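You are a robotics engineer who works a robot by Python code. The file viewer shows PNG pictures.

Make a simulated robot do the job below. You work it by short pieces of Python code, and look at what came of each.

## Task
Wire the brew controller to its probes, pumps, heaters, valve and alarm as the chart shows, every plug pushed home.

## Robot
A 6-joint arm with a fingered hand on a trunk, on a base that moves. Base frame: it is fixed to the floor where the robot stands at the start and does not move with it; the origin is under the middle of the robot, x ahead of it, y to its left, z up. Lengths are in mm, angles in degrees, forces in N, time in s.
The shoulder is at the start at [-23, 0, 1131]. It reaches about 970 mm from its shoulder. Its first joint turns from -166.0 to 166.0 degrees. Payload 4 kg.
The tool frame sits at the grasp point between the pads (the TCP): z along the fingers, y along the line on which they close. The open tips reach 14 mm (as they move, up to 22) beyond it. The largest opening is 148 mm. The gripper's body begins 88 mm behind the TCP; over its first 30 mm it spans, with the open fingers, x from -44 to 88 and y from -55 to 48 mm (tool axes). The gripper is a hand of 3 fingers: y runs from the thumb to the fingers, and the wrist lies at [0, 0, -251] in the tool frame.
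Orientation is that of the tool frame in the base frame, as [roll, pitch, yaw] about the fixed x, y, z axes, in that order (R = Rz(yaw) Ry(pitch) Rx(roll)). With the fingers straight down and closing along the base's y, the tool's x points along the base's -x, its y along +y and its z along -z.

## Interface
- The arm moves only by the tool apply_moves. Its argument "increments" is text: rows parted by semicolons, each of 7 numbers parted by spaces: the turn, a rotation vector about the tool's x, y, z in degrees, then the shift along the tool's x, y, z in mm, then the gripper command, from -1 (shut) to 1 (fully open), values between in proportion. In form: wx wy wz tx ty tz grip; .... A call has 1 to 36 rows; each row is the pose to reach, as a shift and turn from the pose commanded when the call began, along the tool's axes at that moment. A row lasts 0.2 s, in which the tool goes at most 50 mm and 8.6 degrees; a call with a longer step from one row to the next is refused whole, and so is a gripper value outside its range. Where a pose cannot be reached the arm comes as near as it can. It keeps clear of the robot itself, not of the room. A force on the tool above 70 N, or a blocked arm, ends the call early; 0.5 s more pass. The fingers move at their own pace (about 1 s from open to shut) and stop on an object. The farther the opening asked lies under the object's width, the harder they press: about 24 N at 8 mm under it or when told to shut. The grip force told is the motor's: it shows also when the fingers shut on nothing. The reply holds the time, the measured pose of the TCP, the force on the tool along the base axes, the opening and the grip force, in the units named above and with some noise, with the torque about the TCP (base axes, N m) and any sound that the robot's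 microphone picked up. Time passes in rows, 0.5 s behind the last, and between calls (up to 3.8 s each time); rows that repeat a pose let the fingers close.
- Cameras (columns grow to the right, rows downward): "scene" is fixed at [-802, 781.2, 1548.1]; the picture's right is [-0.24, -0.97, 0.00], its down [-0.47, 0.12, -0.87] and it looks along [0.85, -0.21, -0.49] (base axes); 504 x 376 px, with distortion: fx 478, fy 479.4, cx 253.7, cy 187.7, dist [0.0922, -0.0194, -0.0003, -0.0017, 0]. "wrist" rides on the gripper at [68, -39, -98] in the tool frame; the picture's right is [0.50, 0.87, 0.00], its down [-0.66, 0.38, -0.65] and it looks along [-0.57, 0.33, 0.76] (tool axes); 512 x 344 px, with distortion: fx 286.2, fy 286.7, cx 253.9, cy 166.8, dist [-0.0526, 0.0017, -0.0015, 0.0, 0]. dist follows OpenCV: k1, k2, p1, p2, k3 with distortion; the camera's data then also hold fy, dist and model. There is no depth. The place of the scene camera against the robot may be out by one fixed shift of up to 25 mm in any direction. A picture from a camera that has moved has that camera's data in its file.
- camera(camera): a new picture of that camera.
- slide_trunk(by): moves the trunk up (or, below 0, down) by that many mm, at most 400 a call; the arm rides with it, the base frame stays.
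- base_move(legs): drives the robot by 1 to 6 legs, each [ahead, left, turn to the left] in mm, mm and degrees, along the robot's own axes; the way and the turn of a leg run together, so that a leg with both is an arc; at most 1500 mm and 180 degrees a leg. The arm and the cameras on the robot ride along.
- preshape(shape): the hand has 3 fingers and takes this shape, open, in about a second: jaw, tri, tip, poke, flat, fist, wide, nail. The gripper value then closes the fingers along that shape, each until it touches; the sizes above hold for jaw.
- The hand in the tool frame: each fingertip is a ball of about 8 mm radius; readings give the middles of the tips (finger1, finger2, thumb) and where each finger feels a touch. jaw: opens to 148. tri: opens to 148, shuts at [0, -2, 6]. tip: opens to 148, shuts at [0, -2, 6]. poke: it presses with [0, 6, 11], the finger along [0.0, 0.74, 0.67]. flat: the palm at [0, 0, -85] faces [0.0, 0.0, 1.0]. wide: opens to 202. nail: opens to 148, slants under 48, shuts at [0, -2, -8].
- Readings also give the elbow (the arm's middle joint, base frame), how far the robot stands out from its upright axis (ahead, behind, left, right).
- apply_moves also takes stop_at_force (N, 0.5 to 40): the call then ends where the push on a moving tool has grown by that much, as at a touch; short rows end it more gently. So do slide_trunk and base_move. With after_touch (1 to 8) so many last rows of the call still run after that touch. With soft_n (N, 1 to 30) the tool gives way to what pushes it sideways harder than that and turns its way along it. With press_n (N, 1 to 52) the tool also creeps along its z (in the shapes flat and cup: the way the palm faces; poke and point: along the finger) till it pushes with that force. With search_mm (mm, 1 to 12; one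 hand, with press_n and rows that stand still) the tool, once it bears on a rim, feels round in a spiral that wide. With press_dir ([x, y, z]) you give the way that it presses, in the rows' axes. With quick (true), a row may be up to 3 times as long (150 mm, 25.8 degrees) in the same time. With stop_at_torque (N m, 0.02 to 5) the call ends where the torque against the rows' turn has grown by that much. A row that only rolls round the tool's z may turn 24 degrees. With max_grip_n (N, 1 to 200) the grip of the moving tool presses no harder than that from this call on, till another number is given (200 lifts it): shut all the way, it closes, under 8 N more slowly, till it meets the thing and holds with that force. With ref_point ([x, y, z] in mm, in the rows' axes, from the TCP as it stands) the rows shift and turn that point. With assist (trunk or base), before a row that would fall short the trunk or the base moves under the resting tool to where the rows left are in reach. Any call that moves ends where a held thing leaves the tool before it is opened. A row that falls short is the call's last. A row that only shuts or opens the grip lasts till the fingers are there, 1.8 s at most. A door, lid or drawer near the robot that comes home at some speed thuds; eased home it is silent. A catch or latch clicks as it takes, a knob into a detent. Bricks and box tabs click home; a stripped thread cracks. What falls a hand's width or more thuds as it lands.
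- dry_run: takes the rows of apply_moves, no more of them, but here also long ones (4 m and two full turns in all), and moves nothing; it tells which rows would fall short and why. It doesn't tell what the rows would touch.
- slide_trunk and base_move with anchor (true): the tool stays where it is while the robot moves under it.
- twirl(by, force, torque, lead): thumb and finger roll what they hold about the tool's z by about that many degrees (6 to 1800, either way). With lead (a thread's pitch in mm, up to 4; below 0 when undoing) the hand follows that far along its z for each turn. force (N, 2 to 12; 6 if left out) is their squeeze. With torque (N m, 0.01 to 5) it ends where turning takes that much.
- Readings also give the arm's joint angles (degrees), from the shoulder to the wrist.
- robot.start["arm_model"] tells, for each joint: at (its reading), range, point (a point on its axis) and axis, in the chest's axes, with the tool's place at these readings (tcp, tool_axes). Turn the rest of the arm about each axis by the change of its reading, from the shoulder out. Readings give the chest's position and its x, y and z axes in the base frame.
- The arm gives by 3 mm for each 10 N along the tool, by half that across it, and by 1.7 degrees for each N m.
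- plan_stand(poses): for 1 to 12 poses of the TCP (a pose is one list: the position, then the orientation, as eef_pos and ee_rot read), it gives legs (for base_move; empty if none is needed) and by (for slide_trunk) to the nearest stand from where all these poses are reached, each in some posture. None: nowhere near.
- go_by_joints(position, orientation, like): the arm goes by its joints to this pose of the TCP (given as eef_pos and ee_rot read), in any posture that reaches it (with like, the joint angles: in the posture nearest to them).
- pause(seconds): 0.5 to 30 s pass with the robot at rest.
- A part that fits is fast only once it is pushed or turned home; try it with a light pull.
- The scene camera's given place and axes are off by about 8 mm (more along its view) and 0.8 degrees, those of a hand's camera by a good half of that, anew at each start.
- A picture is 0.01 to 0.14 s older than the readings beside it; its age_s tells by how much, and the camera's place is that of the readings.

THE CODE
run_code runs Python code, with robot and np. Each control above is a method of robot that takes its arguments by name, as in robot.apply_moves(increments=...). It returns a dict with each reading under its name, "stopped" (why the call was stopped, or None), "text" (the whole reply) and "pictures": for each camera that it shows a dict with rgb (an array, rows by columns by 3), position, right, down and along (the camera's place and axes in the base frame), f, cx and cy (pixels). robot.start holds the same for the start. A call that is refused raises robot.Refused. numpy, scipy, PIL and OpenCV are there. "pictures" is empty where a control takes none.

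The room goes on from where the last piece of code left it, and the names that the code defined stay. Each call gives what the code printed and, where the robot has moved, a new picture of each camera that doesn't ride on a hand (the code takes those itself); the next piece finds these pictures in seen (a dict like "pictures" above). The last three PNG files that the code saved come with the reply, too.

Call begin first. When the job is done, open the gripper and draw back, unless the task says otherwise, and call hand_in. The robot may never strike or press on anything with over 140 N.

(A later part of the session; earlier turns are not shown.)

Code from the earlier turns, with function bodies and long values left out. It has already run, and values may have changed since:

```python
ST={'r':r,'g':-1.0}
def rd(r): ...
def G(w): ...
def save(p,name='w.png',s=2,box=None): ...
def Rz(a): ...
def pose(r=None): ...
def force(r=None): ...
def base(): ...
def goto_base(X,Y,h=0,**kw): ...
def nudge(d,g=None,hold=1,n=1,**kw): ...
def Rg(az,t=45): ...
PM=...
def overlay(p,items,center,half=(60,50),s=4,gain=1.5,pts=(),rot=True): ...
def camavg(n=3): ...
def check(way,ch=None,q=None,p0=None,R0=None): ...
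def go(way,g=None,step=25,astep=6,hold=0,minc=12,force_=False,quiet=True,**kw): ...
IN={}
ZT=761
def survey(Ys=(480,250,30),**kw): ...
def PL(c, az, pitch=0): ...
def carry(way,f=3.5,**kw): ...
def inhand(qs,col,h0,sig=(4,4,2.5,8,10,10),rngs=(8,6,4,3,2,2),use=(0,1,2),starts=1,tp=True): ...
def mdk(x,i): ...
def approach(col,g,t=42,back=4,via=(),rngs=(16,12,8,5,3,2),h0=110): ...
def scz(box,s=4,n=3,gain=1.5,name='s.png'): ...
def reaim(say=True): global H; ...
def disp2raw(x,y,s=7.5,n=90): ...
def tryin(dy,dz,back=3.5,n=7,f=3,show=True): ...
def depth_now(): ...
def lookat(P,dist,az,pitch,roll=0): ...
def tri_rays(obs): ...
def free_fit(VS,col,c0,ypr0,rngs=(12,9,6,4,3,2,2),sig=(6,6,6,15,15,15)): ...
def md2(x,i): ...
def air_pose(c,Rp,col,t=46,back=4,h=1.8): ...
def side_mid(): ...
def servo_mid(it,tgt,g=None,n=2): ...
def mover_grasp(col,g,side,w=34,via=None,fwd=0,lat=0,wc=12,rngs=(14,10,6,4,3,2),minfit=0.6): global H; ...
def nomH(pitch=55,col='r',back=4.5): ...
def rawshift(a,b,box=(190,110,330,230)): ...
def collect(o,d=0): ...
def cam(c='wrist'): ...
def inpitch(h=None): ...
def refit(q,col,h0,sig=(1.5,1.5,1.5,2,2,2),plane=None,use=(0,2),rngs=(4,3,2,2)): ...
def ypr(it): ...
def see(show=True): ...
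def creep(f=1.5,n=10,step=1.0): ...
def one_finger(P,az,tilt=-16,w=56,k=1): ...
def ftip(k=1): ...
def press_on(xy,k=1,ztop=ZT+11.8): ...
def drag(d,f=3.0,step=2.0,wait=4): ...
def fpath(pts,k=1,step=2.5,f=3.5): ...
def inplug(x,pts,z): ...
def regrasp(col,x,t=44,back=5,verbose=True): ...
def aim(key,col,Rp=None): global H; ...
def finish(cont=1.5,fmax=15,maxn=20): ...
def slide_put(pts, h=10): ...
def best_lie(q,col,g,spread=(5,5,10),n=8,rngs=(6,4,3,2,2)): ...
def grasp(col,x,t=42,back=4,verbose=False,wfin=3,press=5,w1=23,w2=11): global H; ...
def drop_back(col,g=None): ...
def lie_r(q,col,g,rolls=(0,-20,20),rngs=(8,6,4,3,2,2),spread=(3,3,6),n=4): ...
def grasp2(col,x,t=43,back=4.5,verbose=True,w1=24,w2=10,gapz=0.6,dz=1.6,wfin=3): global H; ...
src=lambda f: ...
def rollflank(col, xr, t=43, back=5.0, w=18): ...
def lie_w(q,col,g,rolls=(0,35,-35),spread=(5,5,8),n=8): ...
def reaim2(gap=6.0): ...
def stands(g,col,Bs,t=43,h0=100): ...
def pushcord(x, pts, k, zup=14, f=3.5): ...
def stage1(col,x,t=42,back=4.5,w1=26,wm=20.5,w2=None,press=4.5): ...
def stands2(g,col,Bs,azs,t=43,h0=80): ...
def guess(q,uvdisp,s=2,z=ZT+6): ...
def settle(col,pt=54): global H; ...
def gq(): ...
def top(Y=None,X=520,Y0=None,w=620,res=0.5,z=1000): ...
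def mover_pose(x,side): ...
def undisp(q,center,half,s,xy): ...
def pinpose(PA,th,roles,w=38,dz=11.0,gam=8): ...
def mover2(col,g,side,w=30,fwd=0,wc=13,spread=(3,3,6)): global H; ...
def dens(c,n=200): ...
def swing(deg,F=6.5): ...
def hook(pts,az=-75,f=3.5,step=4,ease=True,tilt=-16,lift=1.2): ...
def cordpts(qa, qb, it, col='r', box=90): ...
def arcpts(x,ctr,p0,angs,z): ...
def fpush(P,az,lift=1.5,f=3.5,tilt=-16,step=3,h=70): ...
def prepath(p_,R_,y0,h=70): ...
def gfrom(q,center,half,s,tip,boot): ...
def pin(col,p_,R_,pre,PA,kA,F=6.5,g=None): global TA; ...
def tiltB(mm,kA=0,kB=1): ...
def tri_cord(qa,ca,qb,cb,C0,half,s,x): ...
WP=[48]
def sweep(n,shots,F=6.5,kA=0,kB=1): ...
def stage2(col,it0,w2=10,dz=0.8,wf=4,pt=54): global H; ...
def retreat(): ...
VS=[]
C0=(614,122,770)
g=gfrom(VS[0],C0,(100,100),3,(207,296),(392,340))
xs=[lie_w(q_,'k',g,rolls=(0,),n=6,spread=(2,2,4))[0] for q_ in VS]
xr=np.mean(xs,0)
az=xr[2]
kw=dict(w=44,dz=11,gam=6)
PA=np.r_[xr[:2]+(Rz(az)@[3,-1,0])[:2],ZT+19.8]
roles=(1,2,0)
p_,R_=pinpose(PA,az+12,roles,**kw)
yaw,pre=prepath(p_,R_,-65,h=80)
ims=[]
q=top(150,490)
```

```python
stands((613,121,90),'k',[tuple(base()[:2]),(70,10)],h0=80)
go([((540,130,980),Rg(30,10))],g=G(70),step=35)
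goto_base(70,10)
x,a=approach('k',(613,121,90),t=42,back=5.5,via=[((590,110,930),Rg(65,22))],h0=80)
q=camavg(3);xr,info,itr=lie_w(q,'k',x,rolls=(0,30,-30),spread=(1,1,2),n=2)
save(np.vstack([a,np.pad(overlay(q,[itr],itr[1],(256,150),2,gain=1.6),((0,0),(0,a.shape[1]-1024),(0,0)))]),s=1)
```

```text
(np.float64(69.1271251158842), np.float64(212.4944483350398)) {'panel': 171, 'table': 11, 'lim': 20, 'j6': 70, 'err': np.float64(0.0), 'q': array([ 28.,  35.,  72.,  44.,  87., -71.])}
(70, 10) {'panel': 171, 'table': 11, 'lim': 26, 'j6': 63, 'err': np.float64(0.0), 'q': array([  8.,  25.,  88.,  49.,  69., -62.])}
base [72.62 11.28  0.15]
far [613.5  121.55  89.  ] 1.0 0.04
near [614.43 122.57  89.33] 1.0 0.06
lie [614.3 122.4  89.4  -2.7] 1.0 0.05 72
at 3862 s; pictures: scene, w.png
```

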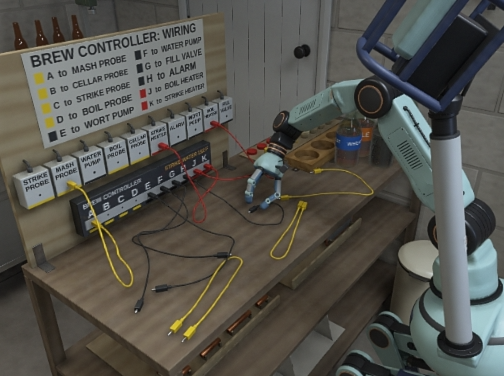

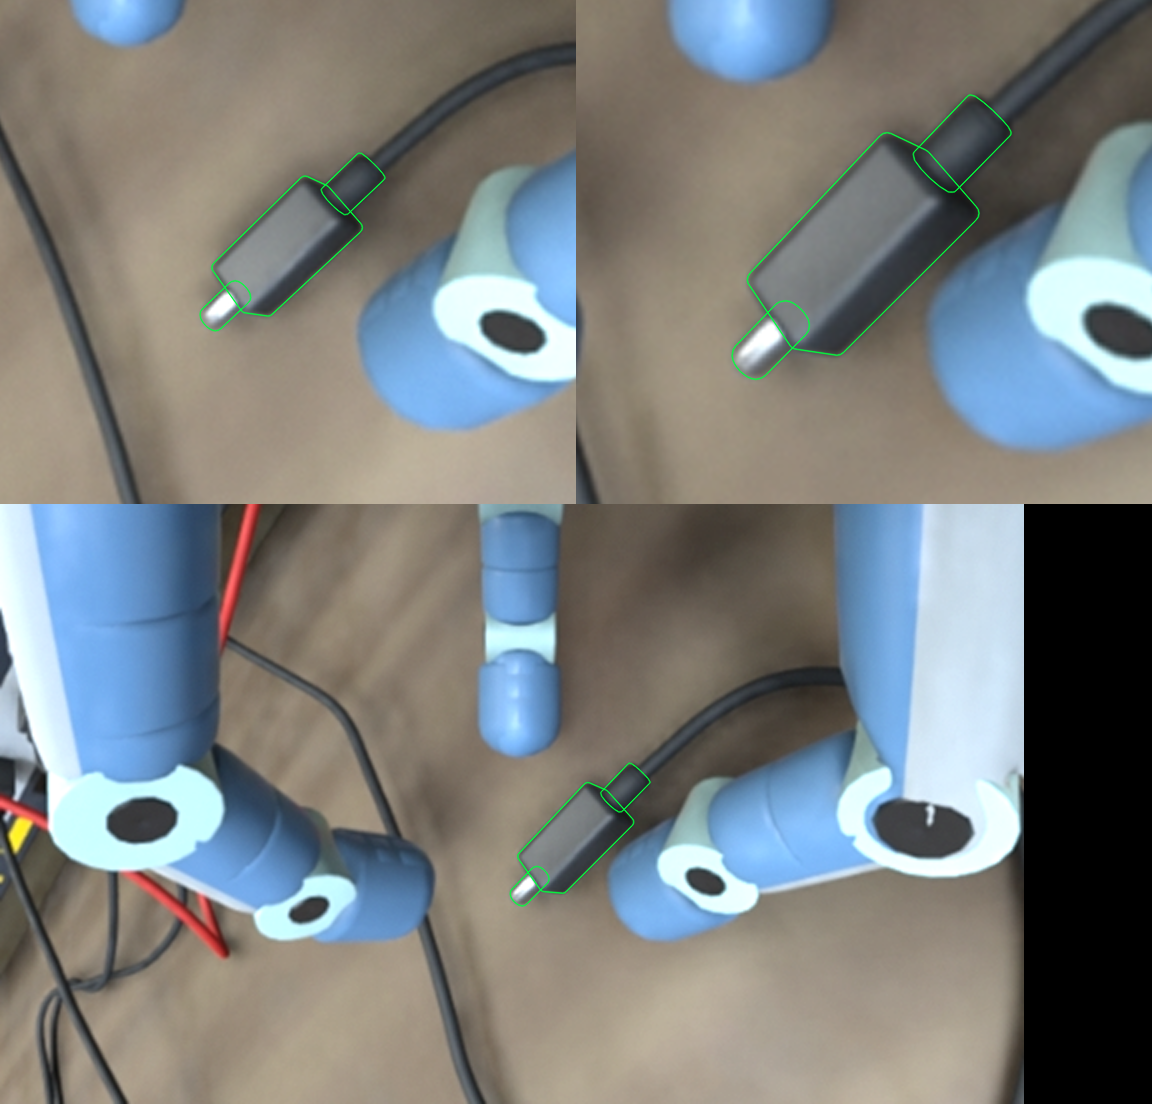

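```python
it0=stage1('k',xr,back=5.5);q=camavg(2);a0=overlay(q,[it0],it0[1],(56,56),5,gain=1.6);a=stage2('k',it0);save(np.hstack([a0,a]),s=1)
```

```text
tips [array([13.6,  0.3, 21.7]), array([ -9.6, -18. ,   1.6]), array([-9.5, 18.1,  2.2])] touch [None, None, array([-7.3, 17.1, -8.5])] F [-0.06  0.42  1.3 ] w 25.9 0.1
  tips [array([14.3,  1.1, 21.6]), array([ -7.1, -15.3,   4.1]), array([-7.7, 16.6,  4.1])] touch [None, None, array([-4.7, 14.6, -6.2])] F [-1.37 -0.3   3.87] w 22.2 0.0
  tips [array([-0.5,  1.4, 14.2]), array([ -4.4, -10.7,   4.5]), array([-6.1, 11.7,  4.7])] touch [array([ 2.8, -1. ,  5.1]), array([-5.8, -5.6,  4.9]), array([-5.8,  7.9,  4. ])] F [-0.06  0.68  2.43] w 15.5 16.0
grip: sep 22.5 D 10.8 w 15.5 F 16.0 [True, True, True]
grip: sep 23.8 D 12.6 w 14.6 F 6.3 [False, True, True]
grip: sep 23.0 D 9.1 w 14.6 F 17.5 [True, True, True]
GOOD
  try 51 pitch 53.2 [-2.4  0.5 -1.5 -1.6  2.2  1.1] 0.9 0.22 27
  try 58 pitch 56.2 [-1.3  0.4 -0.9  0.5 -1.8 -1. ] 0.86 0.14 24
  try 64 pitch 58.1 [-0.1  0.  -0.5  1.1 -5.8 -2. ] 0.96 0.33 25
pitch 58.1
  tips [array([-8.4, -0.6, 12.6]), array([ -7.5, -11.8,   4.9]), array([-8.8, 11.1,  3.3])] touch [array([-4.2,  1. ,  5.3]), array([-7.4, -7.5,  4.5]), array([-9.1,  6. ,  3.9])] F [-0.25 -0.02 -0.15] w 14.9 17.0
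at 3877 s; pictures: scene, w.png
```

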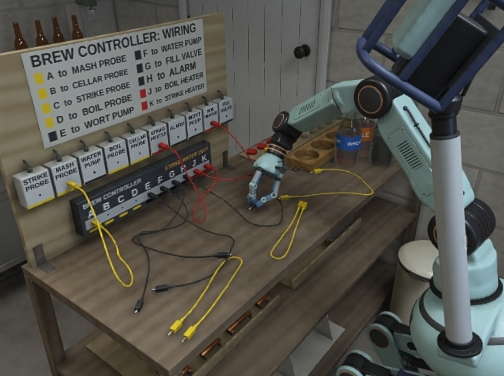

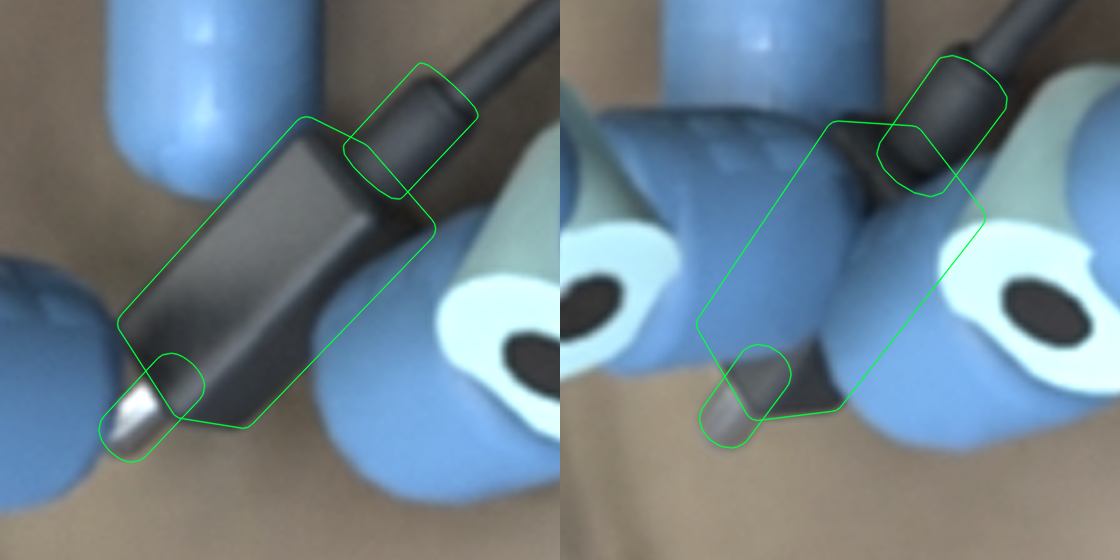

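```python
q=camavg(3);H,info,it=inhand(q,'k',nomH(55,'k',5.5),sig=(2.5,1.5,1.5,3,4,4),rngs=(6,5,4,3,2,2),starts=3);print(inpitch(),info['inl'])
carry([PL((615,115,800),70,20),PL((630,105,810),35,25),PL((645,110,820),5,25)],quiet=False);gq()
rd(robot.pause(seconds=6));sep,D=gq()
if D>=8.3 and sep>21.5 and ST['r']['grip_width']>12:
    carry([PL((665,130,885),0,20),PL((720,165,950),0,10),PL((780,186,975),0,0)],quiet=False);gq()
    a=aim('ALARM','k');gq();save(a,s=1.2)
```

```text
54.95515745891492 0.9
{'air': 290, 'amber': 415, 'stout': 528, 'pale': 306, 'wheat': 206, 'panel': 186, 'table': 33, 'lim': 41, 'j6': 25, 'err': np.float64(0.1), 'q': array([-12.,   6., 104., -13.,  27.,  76.])}
grip: sep 23.0 D 9.3 w 14.8 F 16.6 [True, True, True]
grip: sep 23.0 D 9.2 w 14.0 F 16.8 [True, True, True]
{'air': 417, 'amber': 566, 'stout': 647, 'pale': 471, 'wheat': 370, 'panel': 75, 'table': 93, 'lim': 44, 'j6': 27, 'err': np.float64(0.0), 'q': array([-21.,  13.,  81., -49.,  27., 114.])}
grip: sep 23.0 D 10.0 w 14.1 F 17.3 [True, True, True]
refit [ 0.4 -0.7  0.2  0.5 -0.4  0.2] 1.0 pitch 54.5
hole [185.85 965.16] map [185.57 964.9 ]
hole [185.83 966.01] tip->hole [ 9.21 -0.4   1.63]
hole [186.24 967.53] tip->hole [4.94 0.79 2.24]
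hole [186.03 966.62] tip->hole [ 7.01  0.1  -0.93]
hole [185.13 965.79] tip->hole [ 6.05 -0.06 -0.41]
grip: sep 23.0 D 9.9 w 14.0 F 17.0 [True, True, True]
at 3904 s; pictures: scene, w.png
```

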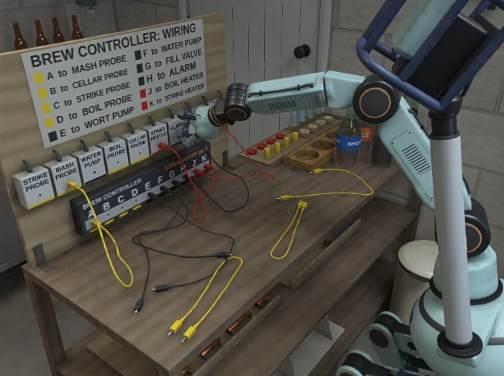

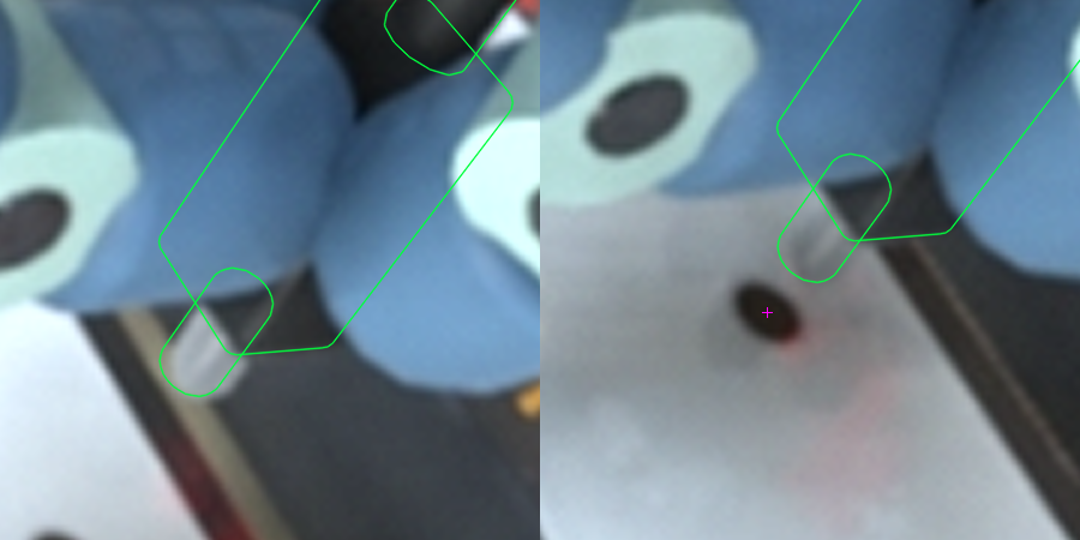

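```python
nudge([0,0,0.2],hold=1);b_=creep(n=12);gq();save(b_,s=1.2)
```

```text
steps 10 F [-1.68 -0.98  0.17] model tip [852.74 185.34 966.58]
grip: sep 23.8 D 9.8 w 14.3 F 16.8 [True, True, True]
at 3923 s; pictures: scene, w.png
```

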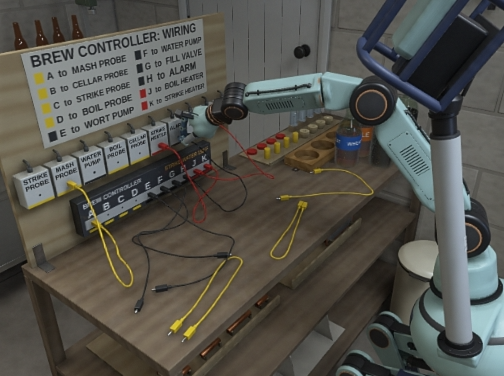

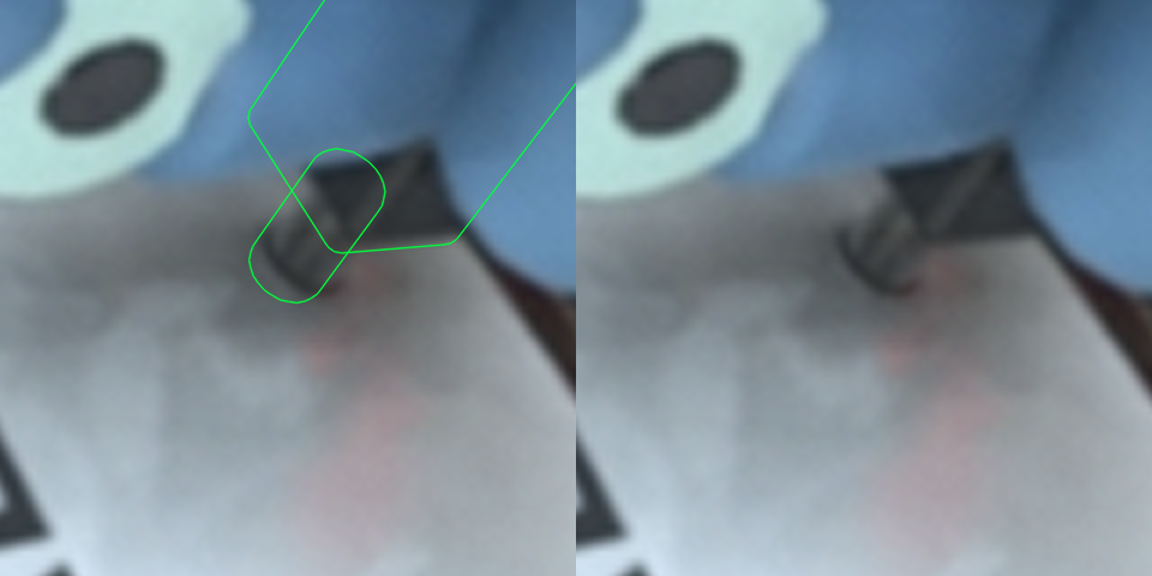

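```python
finish(2.0,fmax=14);print(IN['ok'])
```

```text
3.3 F[-2.8 -0.5  1.7] M[3. 3.] 
 4.7 F[-3.8 -1.3  1. ] M[-35.   9.] 
 5.4 F[-5.4 -0.   1.7] M[ 7. 30.] 
 6.0 F[-6.8  0.1  1.8] M[-3. 12.] 
 6.7 F[-8.4  0.   2.4] M[15. -4.] 
 7.8 F[-9.7 -0.1  1.9] M[-31. -13.] 
 7.9 F[-10.1   0.2   2.3] M[-20. -20.] 
 9.9 F[-8.   0.1  2.1] M[-14.   9.] 
11.0 F[-9.9 -0.3  2.5] M[-1. 31.] 
11.3 F[-11.8   0.8   2.3] M[-69.   0.]  gap 1.1 (1.00)
11.2 F[-13.6   0.1   2.4] M[-38.  44.]  gap 1.0 (1.00)
gap 1.3481288043171844 0.84 [-0.6  4.6  1.3] [-13.78  -0.15   2.33]
opened [0.38 0.4  0.94] None
gap -0.0 [186.26 966.2   -0.62  -0.88  -2.31] hole [186.43 966.87] 4.8 0.75 0.09 0.7
True
at 3950 s; pictures: scene, w.png
```

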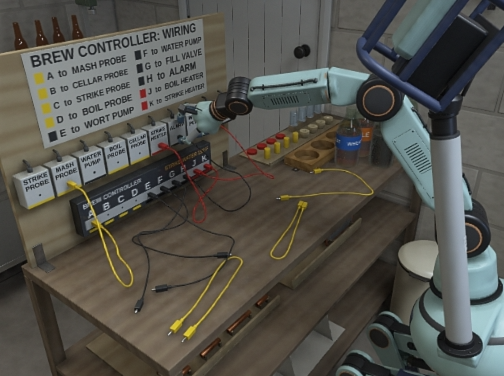

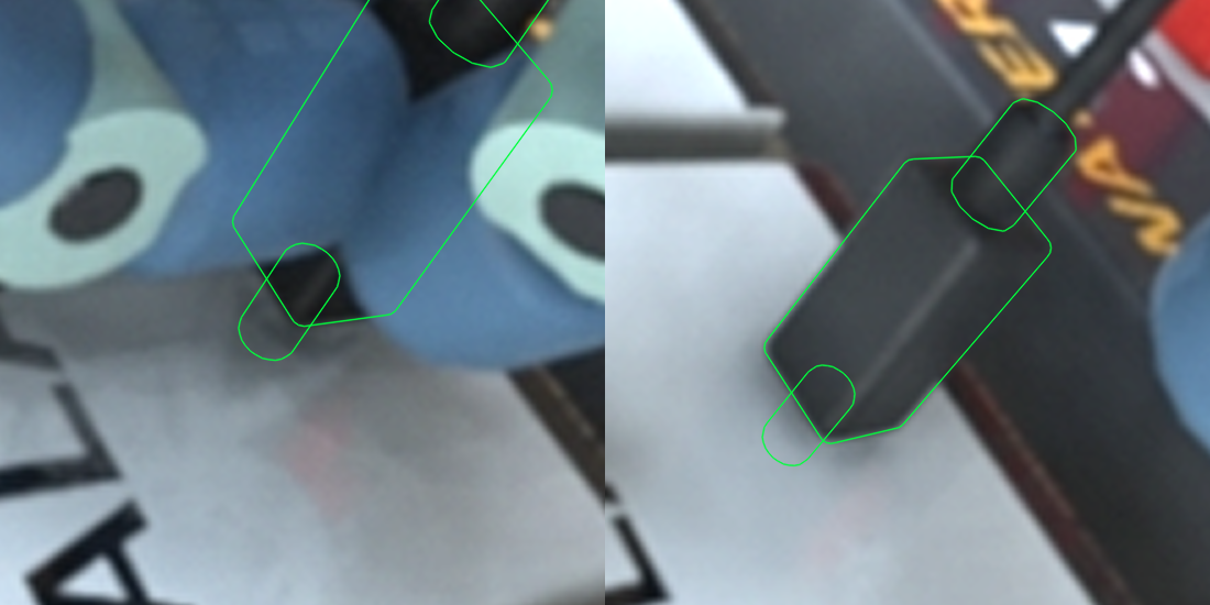

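```python
retreat();goto_base(35,330);qs=survey(Ys=(550,330,110))
```

```text
base [ 33.7  329.66   0.25]
at 3966 s; pictures: scene, o.png
```

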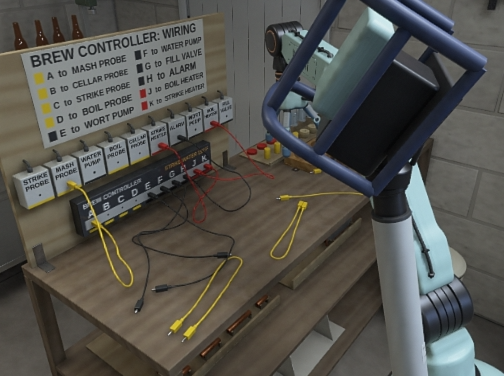

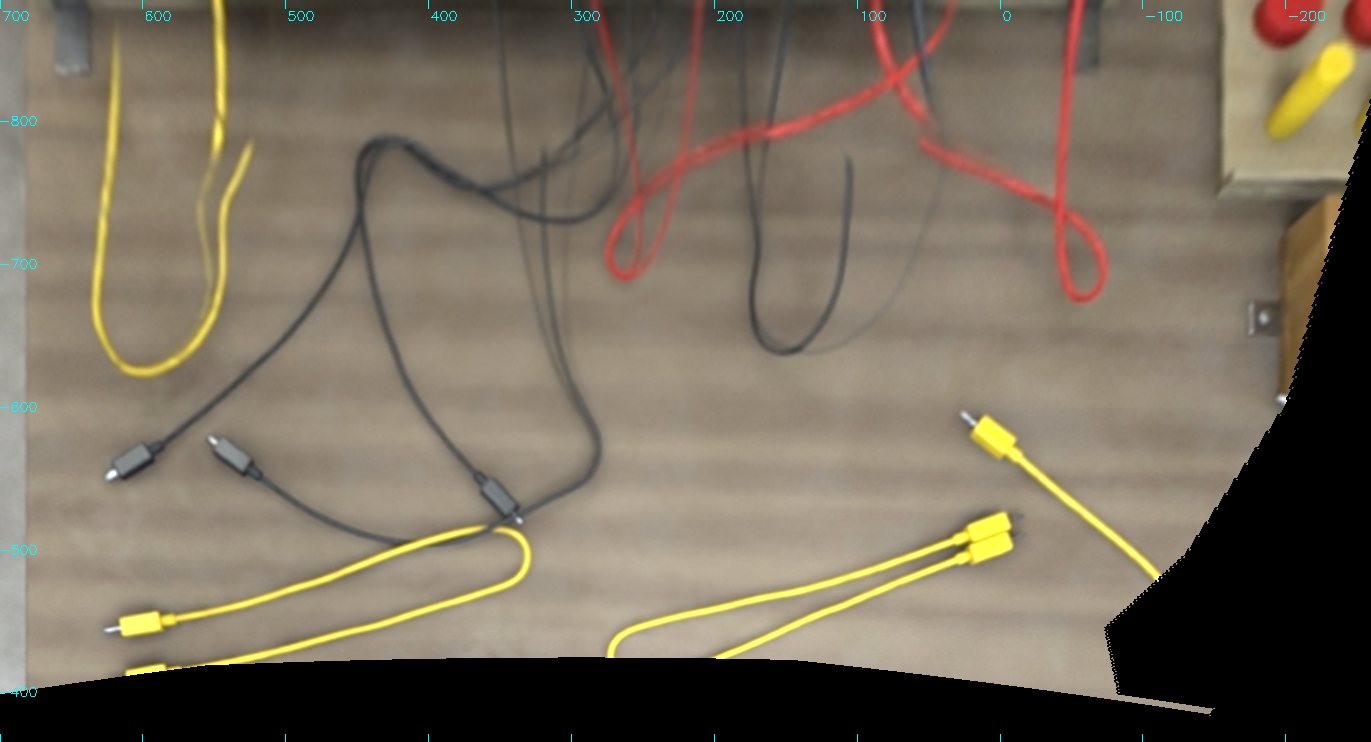

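```python
stands((566,538,52),'k',[(34,330),(60,400),(60,300)],h0=80)
go([((520,330,1010),Rg(20,20))],g=G(70),step=35)
goto_base(55,330)
x,a=approach('k',(566,538,52),t=42,back=5.5,via=[((540,490,950),Rg(40,28))],h0=90)
q=camavg(3);xr,info,itr=lie_w(q,'k',x,rolls=(0,30,-30),spread=(1,1,2),n=2)
save(np.vstack([a,np.pad(overlay(q,[itr],itr[1],(256,150),2,gain=1.6),((0,0),(0,a.shape[1]-1024),(0,0)))]),s=1)
```

```text
(34, 330) {'panel': 266, 'table': 11, 'lim': 10, 'j6': 26, 'err': np.float64(0.0), 'q': array([ -9.,  11., 115.,  76.,  27., -50.])}
(60, 400) {'panel': 259, 'table': 11, 'lim': 10, 'j6': 33, 'err': np.float64(0.0), 'q': array([  1.,   7., 121.,  77.,  34., -58.])}
(60, 300) {'panel': 259, 'table': 11, 'lim': 10, 'j6': 22, 'err': np.float64(0.1), 'q': array([-14.,   9., 119.,  81.,  22., -52.])}
base [ 55.35 332.07   0.25]
far [565.7  538.27  52.96] 1.0 0.02
near [567.48 537.84  53.23] 0.94 0.12
lie [567.4 537.8  53.   -1.9] 1.0 0.08 71
at 3976 s; pictures: scene, w.png
```

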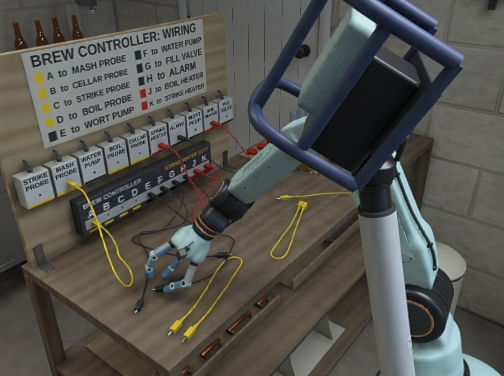

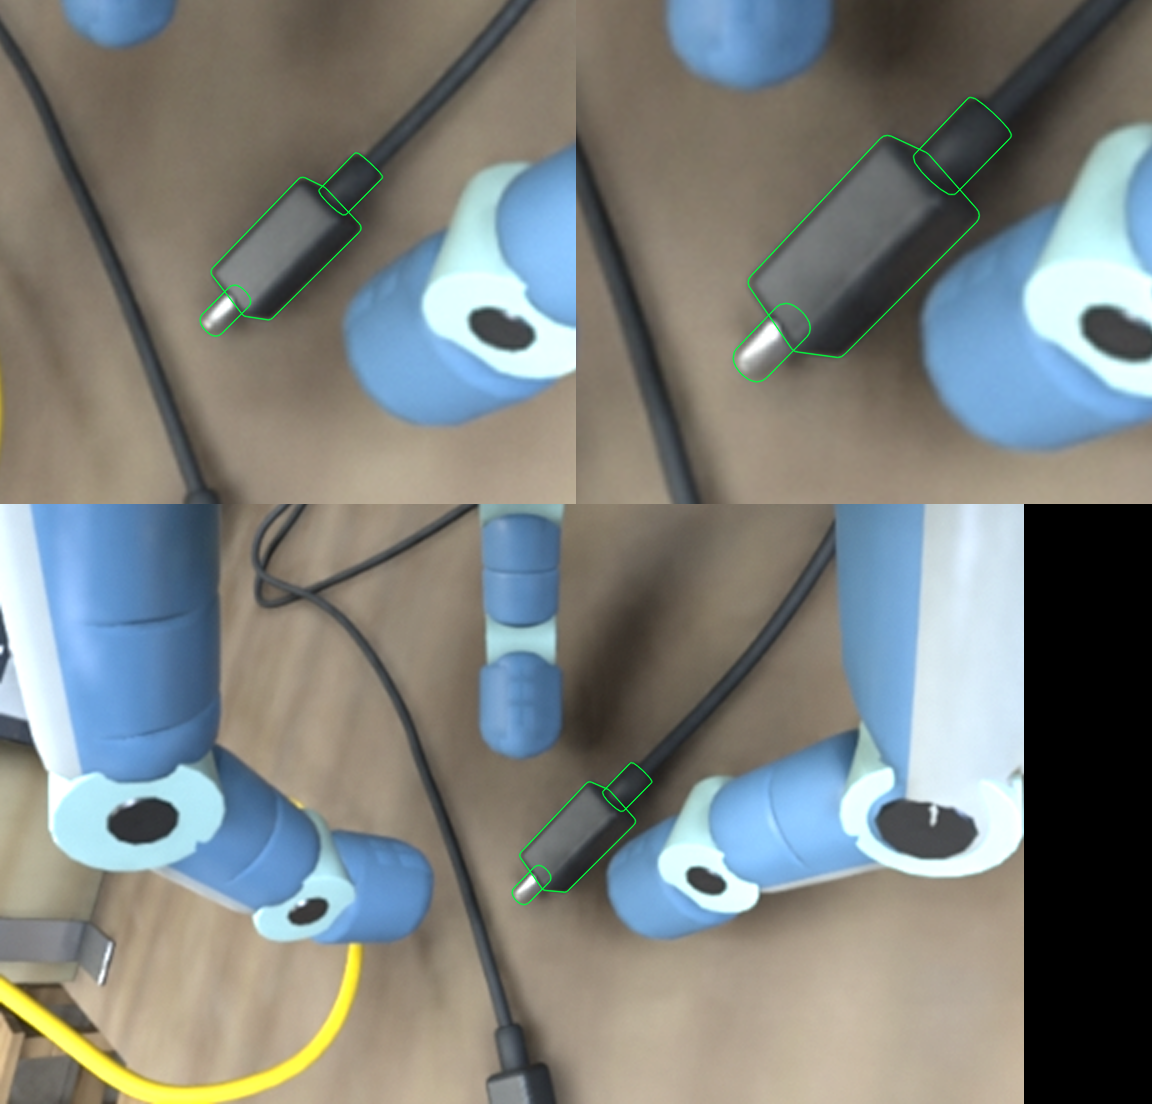

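```python
it0=stage1('k',xr,back=5);q=camavg(2);a0=overlay(q,[it0],it0[1],(56,56),5,gain=1.6);a=stage2('k',it0);save(np.hstack([a0,a]),s=1)
```

```text
tips [array([13.3, -0.9, 23.6]), array([ -9. , -18.6,   1.6]), array([-9.1, 16.1,  2.6])] touch [None, None, array([-7.3, 15.7, -7.4])] F [-0.91 -0.69  2.3 ] w 26.4 0.2
  tips [array([ 9.2, -0.4, 21.3]), array([-10.1, -15. ,   3. ]), array([-7.7, 15.4,  2.3])] touch [None, None, array([-7. , 15.1, -7.2])] F [-0.37  0.56  5.33] w 19.9 0.0
  tips [array([-3.1,  0.9, 14.4]), array([ -6.9, -13. ,   4.7]), array([-8.3, 11. ,  3.3])] touch [array([ 0.3, -1.8,  5.8]), array([-8.1, -7.1,  3.8]), array([-7. ,  5.5,  2.8])] F [-0.26 -0.24  1.7 ] w 14.6 9.7
grip: sep 24.1 D 11.5 w 14.6 F 9.7 [True, True, True]
  tips [array([-6.4, -1.2, 15.4]), array([ -7.3, -12.6,   4.8]), array([-7.4, 10.9,  3.3])] touch [array([-3.4, -0.3,  7.1]), array([-7.5, -6.8,  5. ]), array([-7. ,  5.5,  4.6])] F [ 0.05 -0.26  2.75] w 14.6 23.4
grip: sep 23.6 D 11.4 w 14.6 F 23.4 [True, True, True]
grip: sep 23.8 D 12.9 w 13.5 F 15.2 [True, True, True]
grip: sep 23.3 D 10.7 w 14.2 F 16.8 [True, True, True]
GOOD
  try 51 pitch 47.9 [ 0.3  0.7  0.1 -0.1 -3.1  1. ] 0.91 0.17 30
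  try 58 pitch 49.2 [ 0.7  0.8  1.3  0.2 -8.7  0.3] 0.87 0.16 30
  try 64 pitch 64.4 [-1.1  1.  -1.5 -1.   0.5 -2.5] 0.81 0.37 16
pitch 47.9
  tips [array([-5.6,  0.8, 13.7]), array([ -8.9, -12.1,   2.7]), array([-8.9, 10.8,  2.3])] touch [array([-2. , -2.6,  6.3]), array([-10.5,  -7.1,   2.5]), array([-8.3,  6.5,  3.1])] F [ 0.02 -0.56 -0.16] w 14.5 16.5
at 3994 s; pictures: scene, w.png
```

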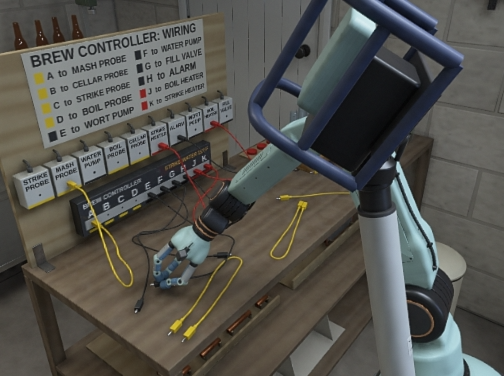

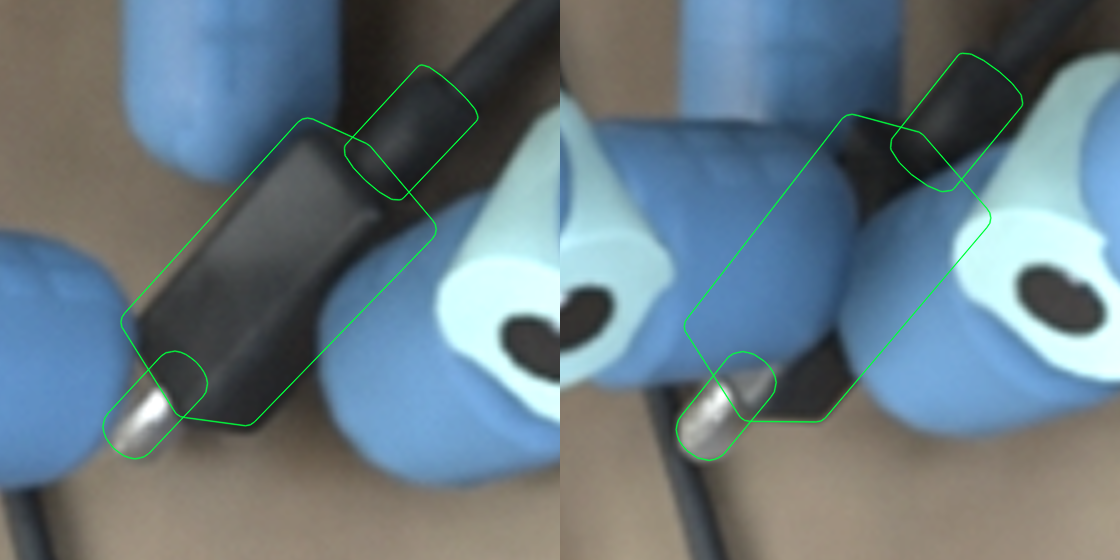

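```python
print(pose(), base(), force())
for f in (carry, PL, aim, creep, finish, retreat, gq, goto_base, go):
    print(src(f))
```

```text
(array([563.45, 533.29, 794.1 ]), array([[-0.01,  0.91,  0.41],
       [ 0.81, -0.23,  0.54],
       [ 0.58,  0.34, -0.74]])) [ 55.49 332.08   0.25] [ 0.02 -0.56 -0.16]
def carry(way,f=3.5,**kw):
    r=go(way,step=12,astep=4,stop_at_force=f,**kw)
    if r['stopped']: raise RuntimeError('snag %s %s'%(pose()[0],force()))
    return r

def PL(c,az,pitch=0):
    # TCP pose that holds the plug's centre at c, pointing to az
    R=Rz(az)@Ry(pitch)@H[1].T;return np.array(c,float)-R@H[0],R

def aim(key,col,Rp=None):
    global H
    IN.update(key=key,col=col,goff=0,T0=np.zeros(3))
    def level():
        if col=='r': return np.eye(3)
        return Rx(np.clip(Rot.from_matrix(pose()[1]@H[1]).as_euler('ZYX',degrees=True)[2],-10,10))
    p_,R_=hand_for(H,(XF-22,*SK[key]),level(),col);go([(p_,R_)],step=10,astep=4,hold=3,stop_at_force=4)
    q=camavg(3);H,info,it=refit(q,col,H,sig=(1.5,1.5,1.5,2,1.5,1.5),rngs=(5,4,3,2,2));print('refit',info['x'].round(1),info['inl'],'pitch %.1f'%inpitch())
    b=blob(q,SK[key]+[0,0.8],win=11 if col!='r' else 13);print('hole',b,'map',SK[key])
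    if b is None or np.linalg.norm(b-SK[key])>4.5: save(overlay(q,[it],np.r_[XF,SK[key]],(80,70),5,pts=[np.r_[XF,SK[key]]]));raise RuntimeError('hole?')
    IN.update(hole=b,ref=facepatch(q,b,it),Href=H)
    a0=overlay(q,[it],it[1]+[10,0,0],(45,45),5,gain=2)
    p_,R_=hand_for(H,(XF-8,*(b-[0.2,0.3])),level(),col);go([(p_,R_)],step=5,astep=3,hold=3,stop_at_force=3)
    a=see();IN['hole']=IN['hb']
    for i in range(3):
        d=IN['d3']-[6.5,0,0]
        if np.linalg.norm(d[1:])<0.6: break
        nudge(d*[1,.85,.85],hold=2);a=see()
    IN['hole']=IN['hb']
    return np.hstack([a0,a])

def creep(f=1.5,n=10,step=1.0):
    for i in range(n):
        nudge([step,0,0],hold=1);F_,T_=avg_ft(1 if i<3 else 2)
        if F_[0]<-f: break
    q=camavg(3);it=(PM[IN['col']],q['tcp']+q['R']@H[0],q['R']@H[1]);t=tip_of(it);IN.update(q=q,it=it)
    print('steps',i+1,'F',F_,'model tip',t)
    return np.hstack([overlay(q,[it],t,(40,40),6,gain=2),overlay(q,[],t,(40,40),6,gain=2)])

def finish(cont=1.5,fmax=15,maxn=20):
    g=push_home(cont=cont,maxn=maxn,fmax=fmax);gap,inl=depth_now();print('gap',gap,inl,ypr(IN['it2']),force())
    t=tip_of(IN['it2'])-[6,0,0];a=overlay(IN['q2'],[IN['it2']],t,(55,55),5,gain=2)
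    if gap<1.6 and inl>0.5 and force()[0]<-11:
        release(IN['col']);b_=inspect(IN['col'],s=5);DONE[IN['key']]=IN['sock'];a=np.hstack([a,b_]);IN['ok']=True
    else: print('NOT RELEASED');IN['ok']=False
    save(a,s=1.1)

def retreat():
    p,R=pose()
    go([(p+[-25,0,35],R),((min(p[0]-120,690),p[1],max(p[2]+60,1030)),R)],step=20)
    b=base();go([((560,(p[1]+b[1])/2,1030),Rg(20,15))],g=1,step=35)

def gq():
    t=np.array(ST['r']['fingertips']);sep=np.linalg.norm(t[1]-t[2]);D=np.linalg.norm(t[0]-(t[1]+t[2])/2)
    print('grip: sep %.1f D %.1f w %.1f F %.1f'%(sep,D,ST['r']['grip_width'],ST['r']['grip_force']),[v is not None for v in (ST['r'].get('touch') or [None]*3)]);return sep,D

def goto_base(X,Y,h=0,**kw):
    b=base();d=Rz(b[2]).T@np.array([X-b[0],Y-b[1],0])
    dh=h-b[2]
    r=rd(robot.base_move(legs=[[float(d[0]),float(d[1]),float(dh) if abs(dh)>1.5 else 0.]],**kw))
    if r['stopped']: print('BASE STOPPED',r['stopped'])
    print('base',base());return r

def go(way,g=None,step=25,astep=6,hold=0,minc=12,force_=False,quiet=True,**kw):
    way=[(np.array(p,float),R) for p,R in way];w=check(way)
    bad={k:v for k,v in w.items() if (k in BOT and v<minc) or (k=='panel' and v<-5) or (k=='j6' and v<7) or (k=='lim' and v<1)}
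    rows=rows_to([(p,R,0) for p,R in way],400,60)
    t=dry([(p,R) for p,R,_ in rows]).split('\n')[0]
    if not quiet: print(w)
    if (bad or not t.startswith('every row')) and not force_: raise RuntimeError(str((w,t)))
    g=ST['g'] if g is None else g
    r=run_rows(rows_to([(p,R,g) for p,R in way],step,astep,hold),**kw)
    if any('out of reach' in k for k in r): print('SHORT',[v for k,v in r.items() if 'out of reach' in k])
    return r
at 3994 s; pictures: none, as the robot has not moved
```

```python
q=camavg(2)
gq()
it=(PM['k'],q['tcp']+q['R']@H[0],q['R']@H[1]);print(it[1],ypr(it))
save(overlay(q,[it],it[1],(60,50),5,gain=2))
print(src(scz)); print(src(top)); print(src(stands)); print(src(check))
from PIL import Image
Image.fromarray(q['rgb'].astype(np.uint8)).resize((1024,688)).save('w.png')
```

```text
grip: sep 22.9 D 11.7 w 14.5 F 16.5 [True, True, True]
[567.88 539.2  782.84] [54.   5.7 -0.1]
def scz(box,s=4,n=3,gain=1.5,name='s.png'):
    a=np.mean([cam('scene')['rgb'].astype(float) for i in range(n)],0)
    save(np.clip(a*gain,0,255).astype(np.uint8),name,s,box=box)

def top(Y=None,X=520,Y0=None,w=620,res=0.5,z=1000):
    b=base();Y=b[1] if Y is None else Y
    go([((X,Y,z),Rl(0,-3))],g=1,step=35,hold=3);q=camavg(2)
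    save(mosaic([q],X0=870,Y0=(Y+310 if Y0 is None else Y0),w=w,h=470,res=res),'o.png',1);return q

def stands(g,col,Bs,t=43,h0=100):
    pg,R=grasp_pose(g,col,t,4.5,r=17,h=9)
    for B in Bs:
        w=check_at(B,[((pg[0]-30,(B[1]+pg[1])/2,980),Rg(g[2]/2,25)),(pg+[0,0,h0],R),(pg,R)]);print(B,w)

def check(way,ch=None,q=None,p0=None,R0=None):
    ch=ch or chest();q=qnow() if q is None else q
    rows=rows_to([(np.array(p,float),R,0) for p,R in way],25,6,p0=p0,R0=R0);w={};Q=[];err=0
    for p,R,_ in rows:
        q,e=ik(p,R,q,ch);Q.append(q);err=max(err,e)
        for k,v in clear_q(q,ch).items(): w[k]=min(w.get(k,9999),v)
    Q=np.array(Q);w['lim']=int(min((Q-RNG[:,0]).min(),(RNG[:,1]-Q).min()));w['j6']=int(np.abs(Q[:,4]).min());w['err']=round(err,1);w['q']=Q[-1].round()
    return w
at 3994 s; pictures: w.png
```

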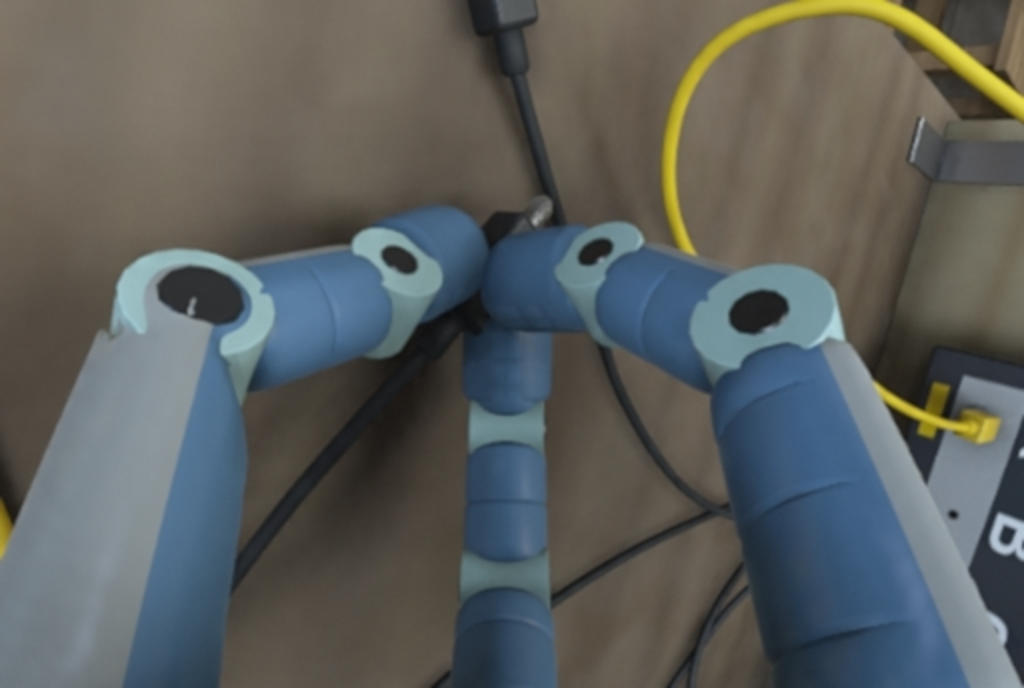

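```python
scz((150,60,470,300),s=4)
```

```text
at 3994 s; pictures: s.png
```

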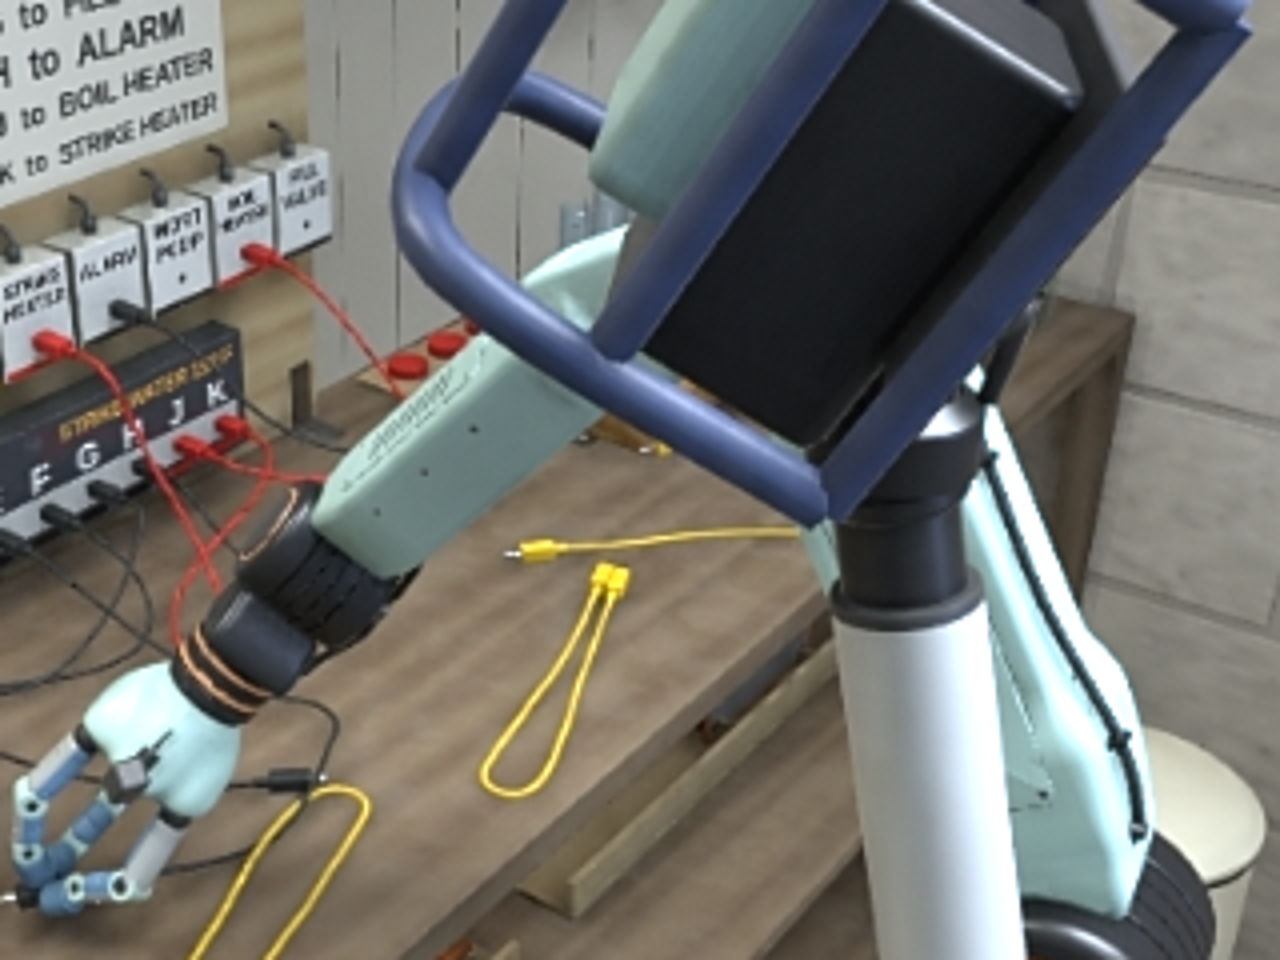

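```python
way=[PL((580,535,815),50,12),PL((610,500,850),35,20),PL((640,440,880),15,20)]
print(check(way))
carry(way)
print(force());gq()
scz((100,130,340,310),s=5)
```

```text
{'air': 707, 'amber': 853, 'stout': 946, 'pale': 758, 'wheat': 655, 'panel': 194, 'table': 44, 'lim': 33, 'j6': 26, 'err': np.float64(0.1), 'q': array([-11.,   5.,  94.,  -2.,  39.,  57.])}
[-0.4  0.3 -0.8]
grip: sep 23.0 D 10.1 w 14.4 F 16.6 [True, True, True]
at 4001 s; pictures: scene, s.png
```

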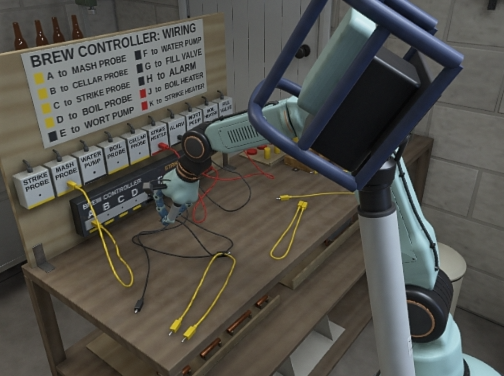

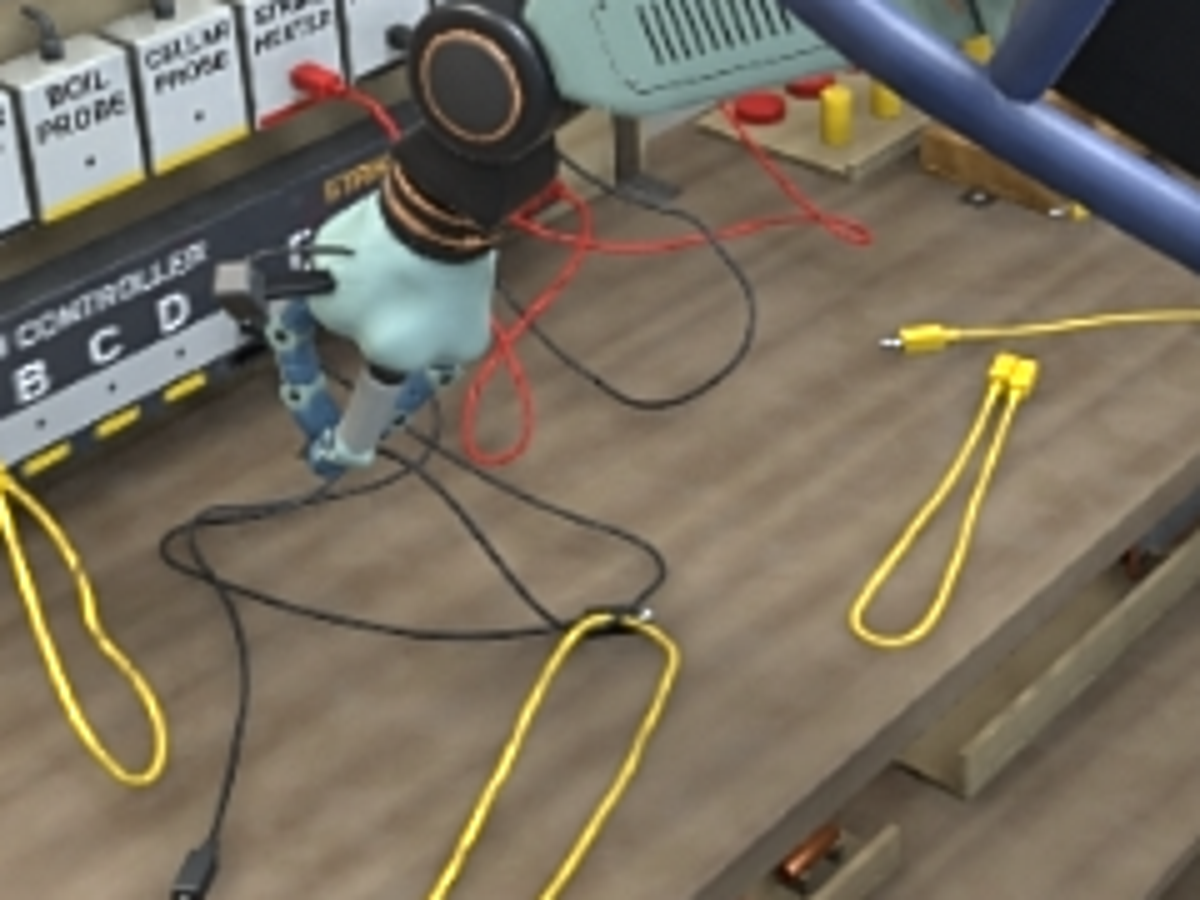

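```python
way=[PL((680,400,920),5,20),PL((700,350,960),0,15)]
print(check(way))
carry(way)
print(force());gq()
scz((100,130,340,310),s=5)
```

```text
{'air': 691, 'amber': 835, 'stout': 939, 'pale': 728, 'wheat': 626, 'panel': 139, 'table': 146, 'lim': 56, 'j6': 41, 'err': np.float64(0.0), 'q': array([-3.,  8., 79., -4., 47., 65.])}
[-0.34 -0.12  0.6 ]
grip: sep 23.0 D 10.1 w 14.5 F 17.3 [True, True, True]
at 4007 s; pictures: scene, s.png
```

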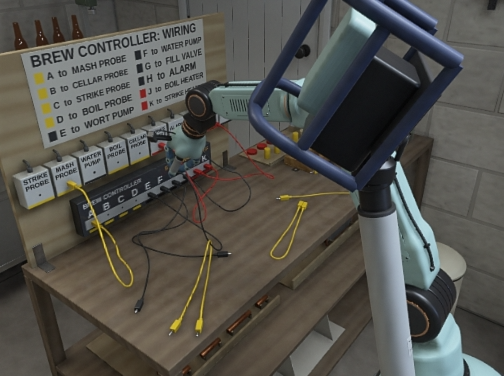

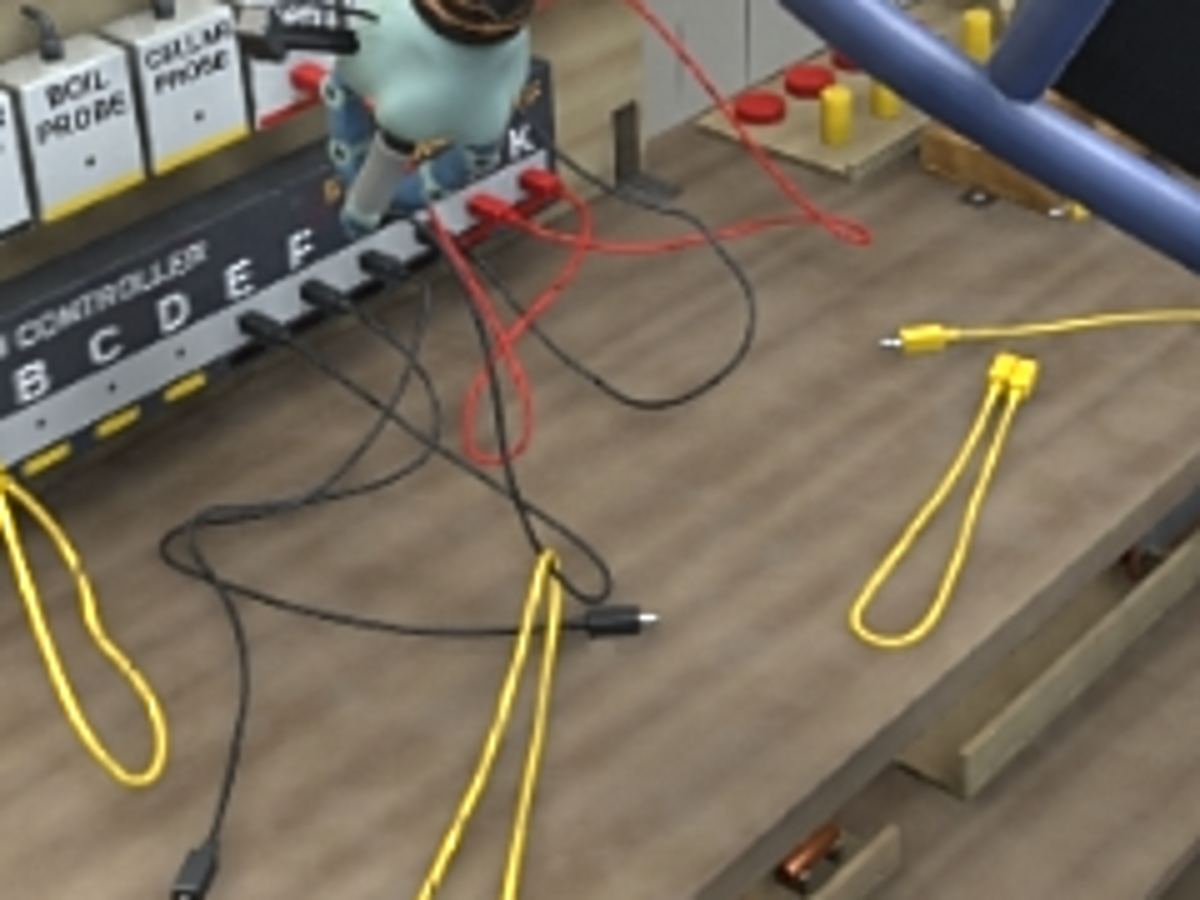

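```python
way=[PL((715,310,985),0,12),PL((715,270,990),0,12)]
print(check(way))
carry(way)
print(force());gq()
scz((100,130,340,310),s=5)
```

```text
{'air': 622, 'amber': 764, 'stout': 873, 'pale': 656, 'wheat': 555, 'panel': 127, 'table': 221, 'lim': 66, 'j6': 46, 'err': np.float64(0.0), 'q': array([ 8.,  9., 74.,  7., 48., 51.])}
[-0.4  -1.34  0.1 ]
grip: sep 22.7 D 10.3 w 14.5 F 16.5 [True, True, True]
at 4011 s; pictures: scene, s.png
```

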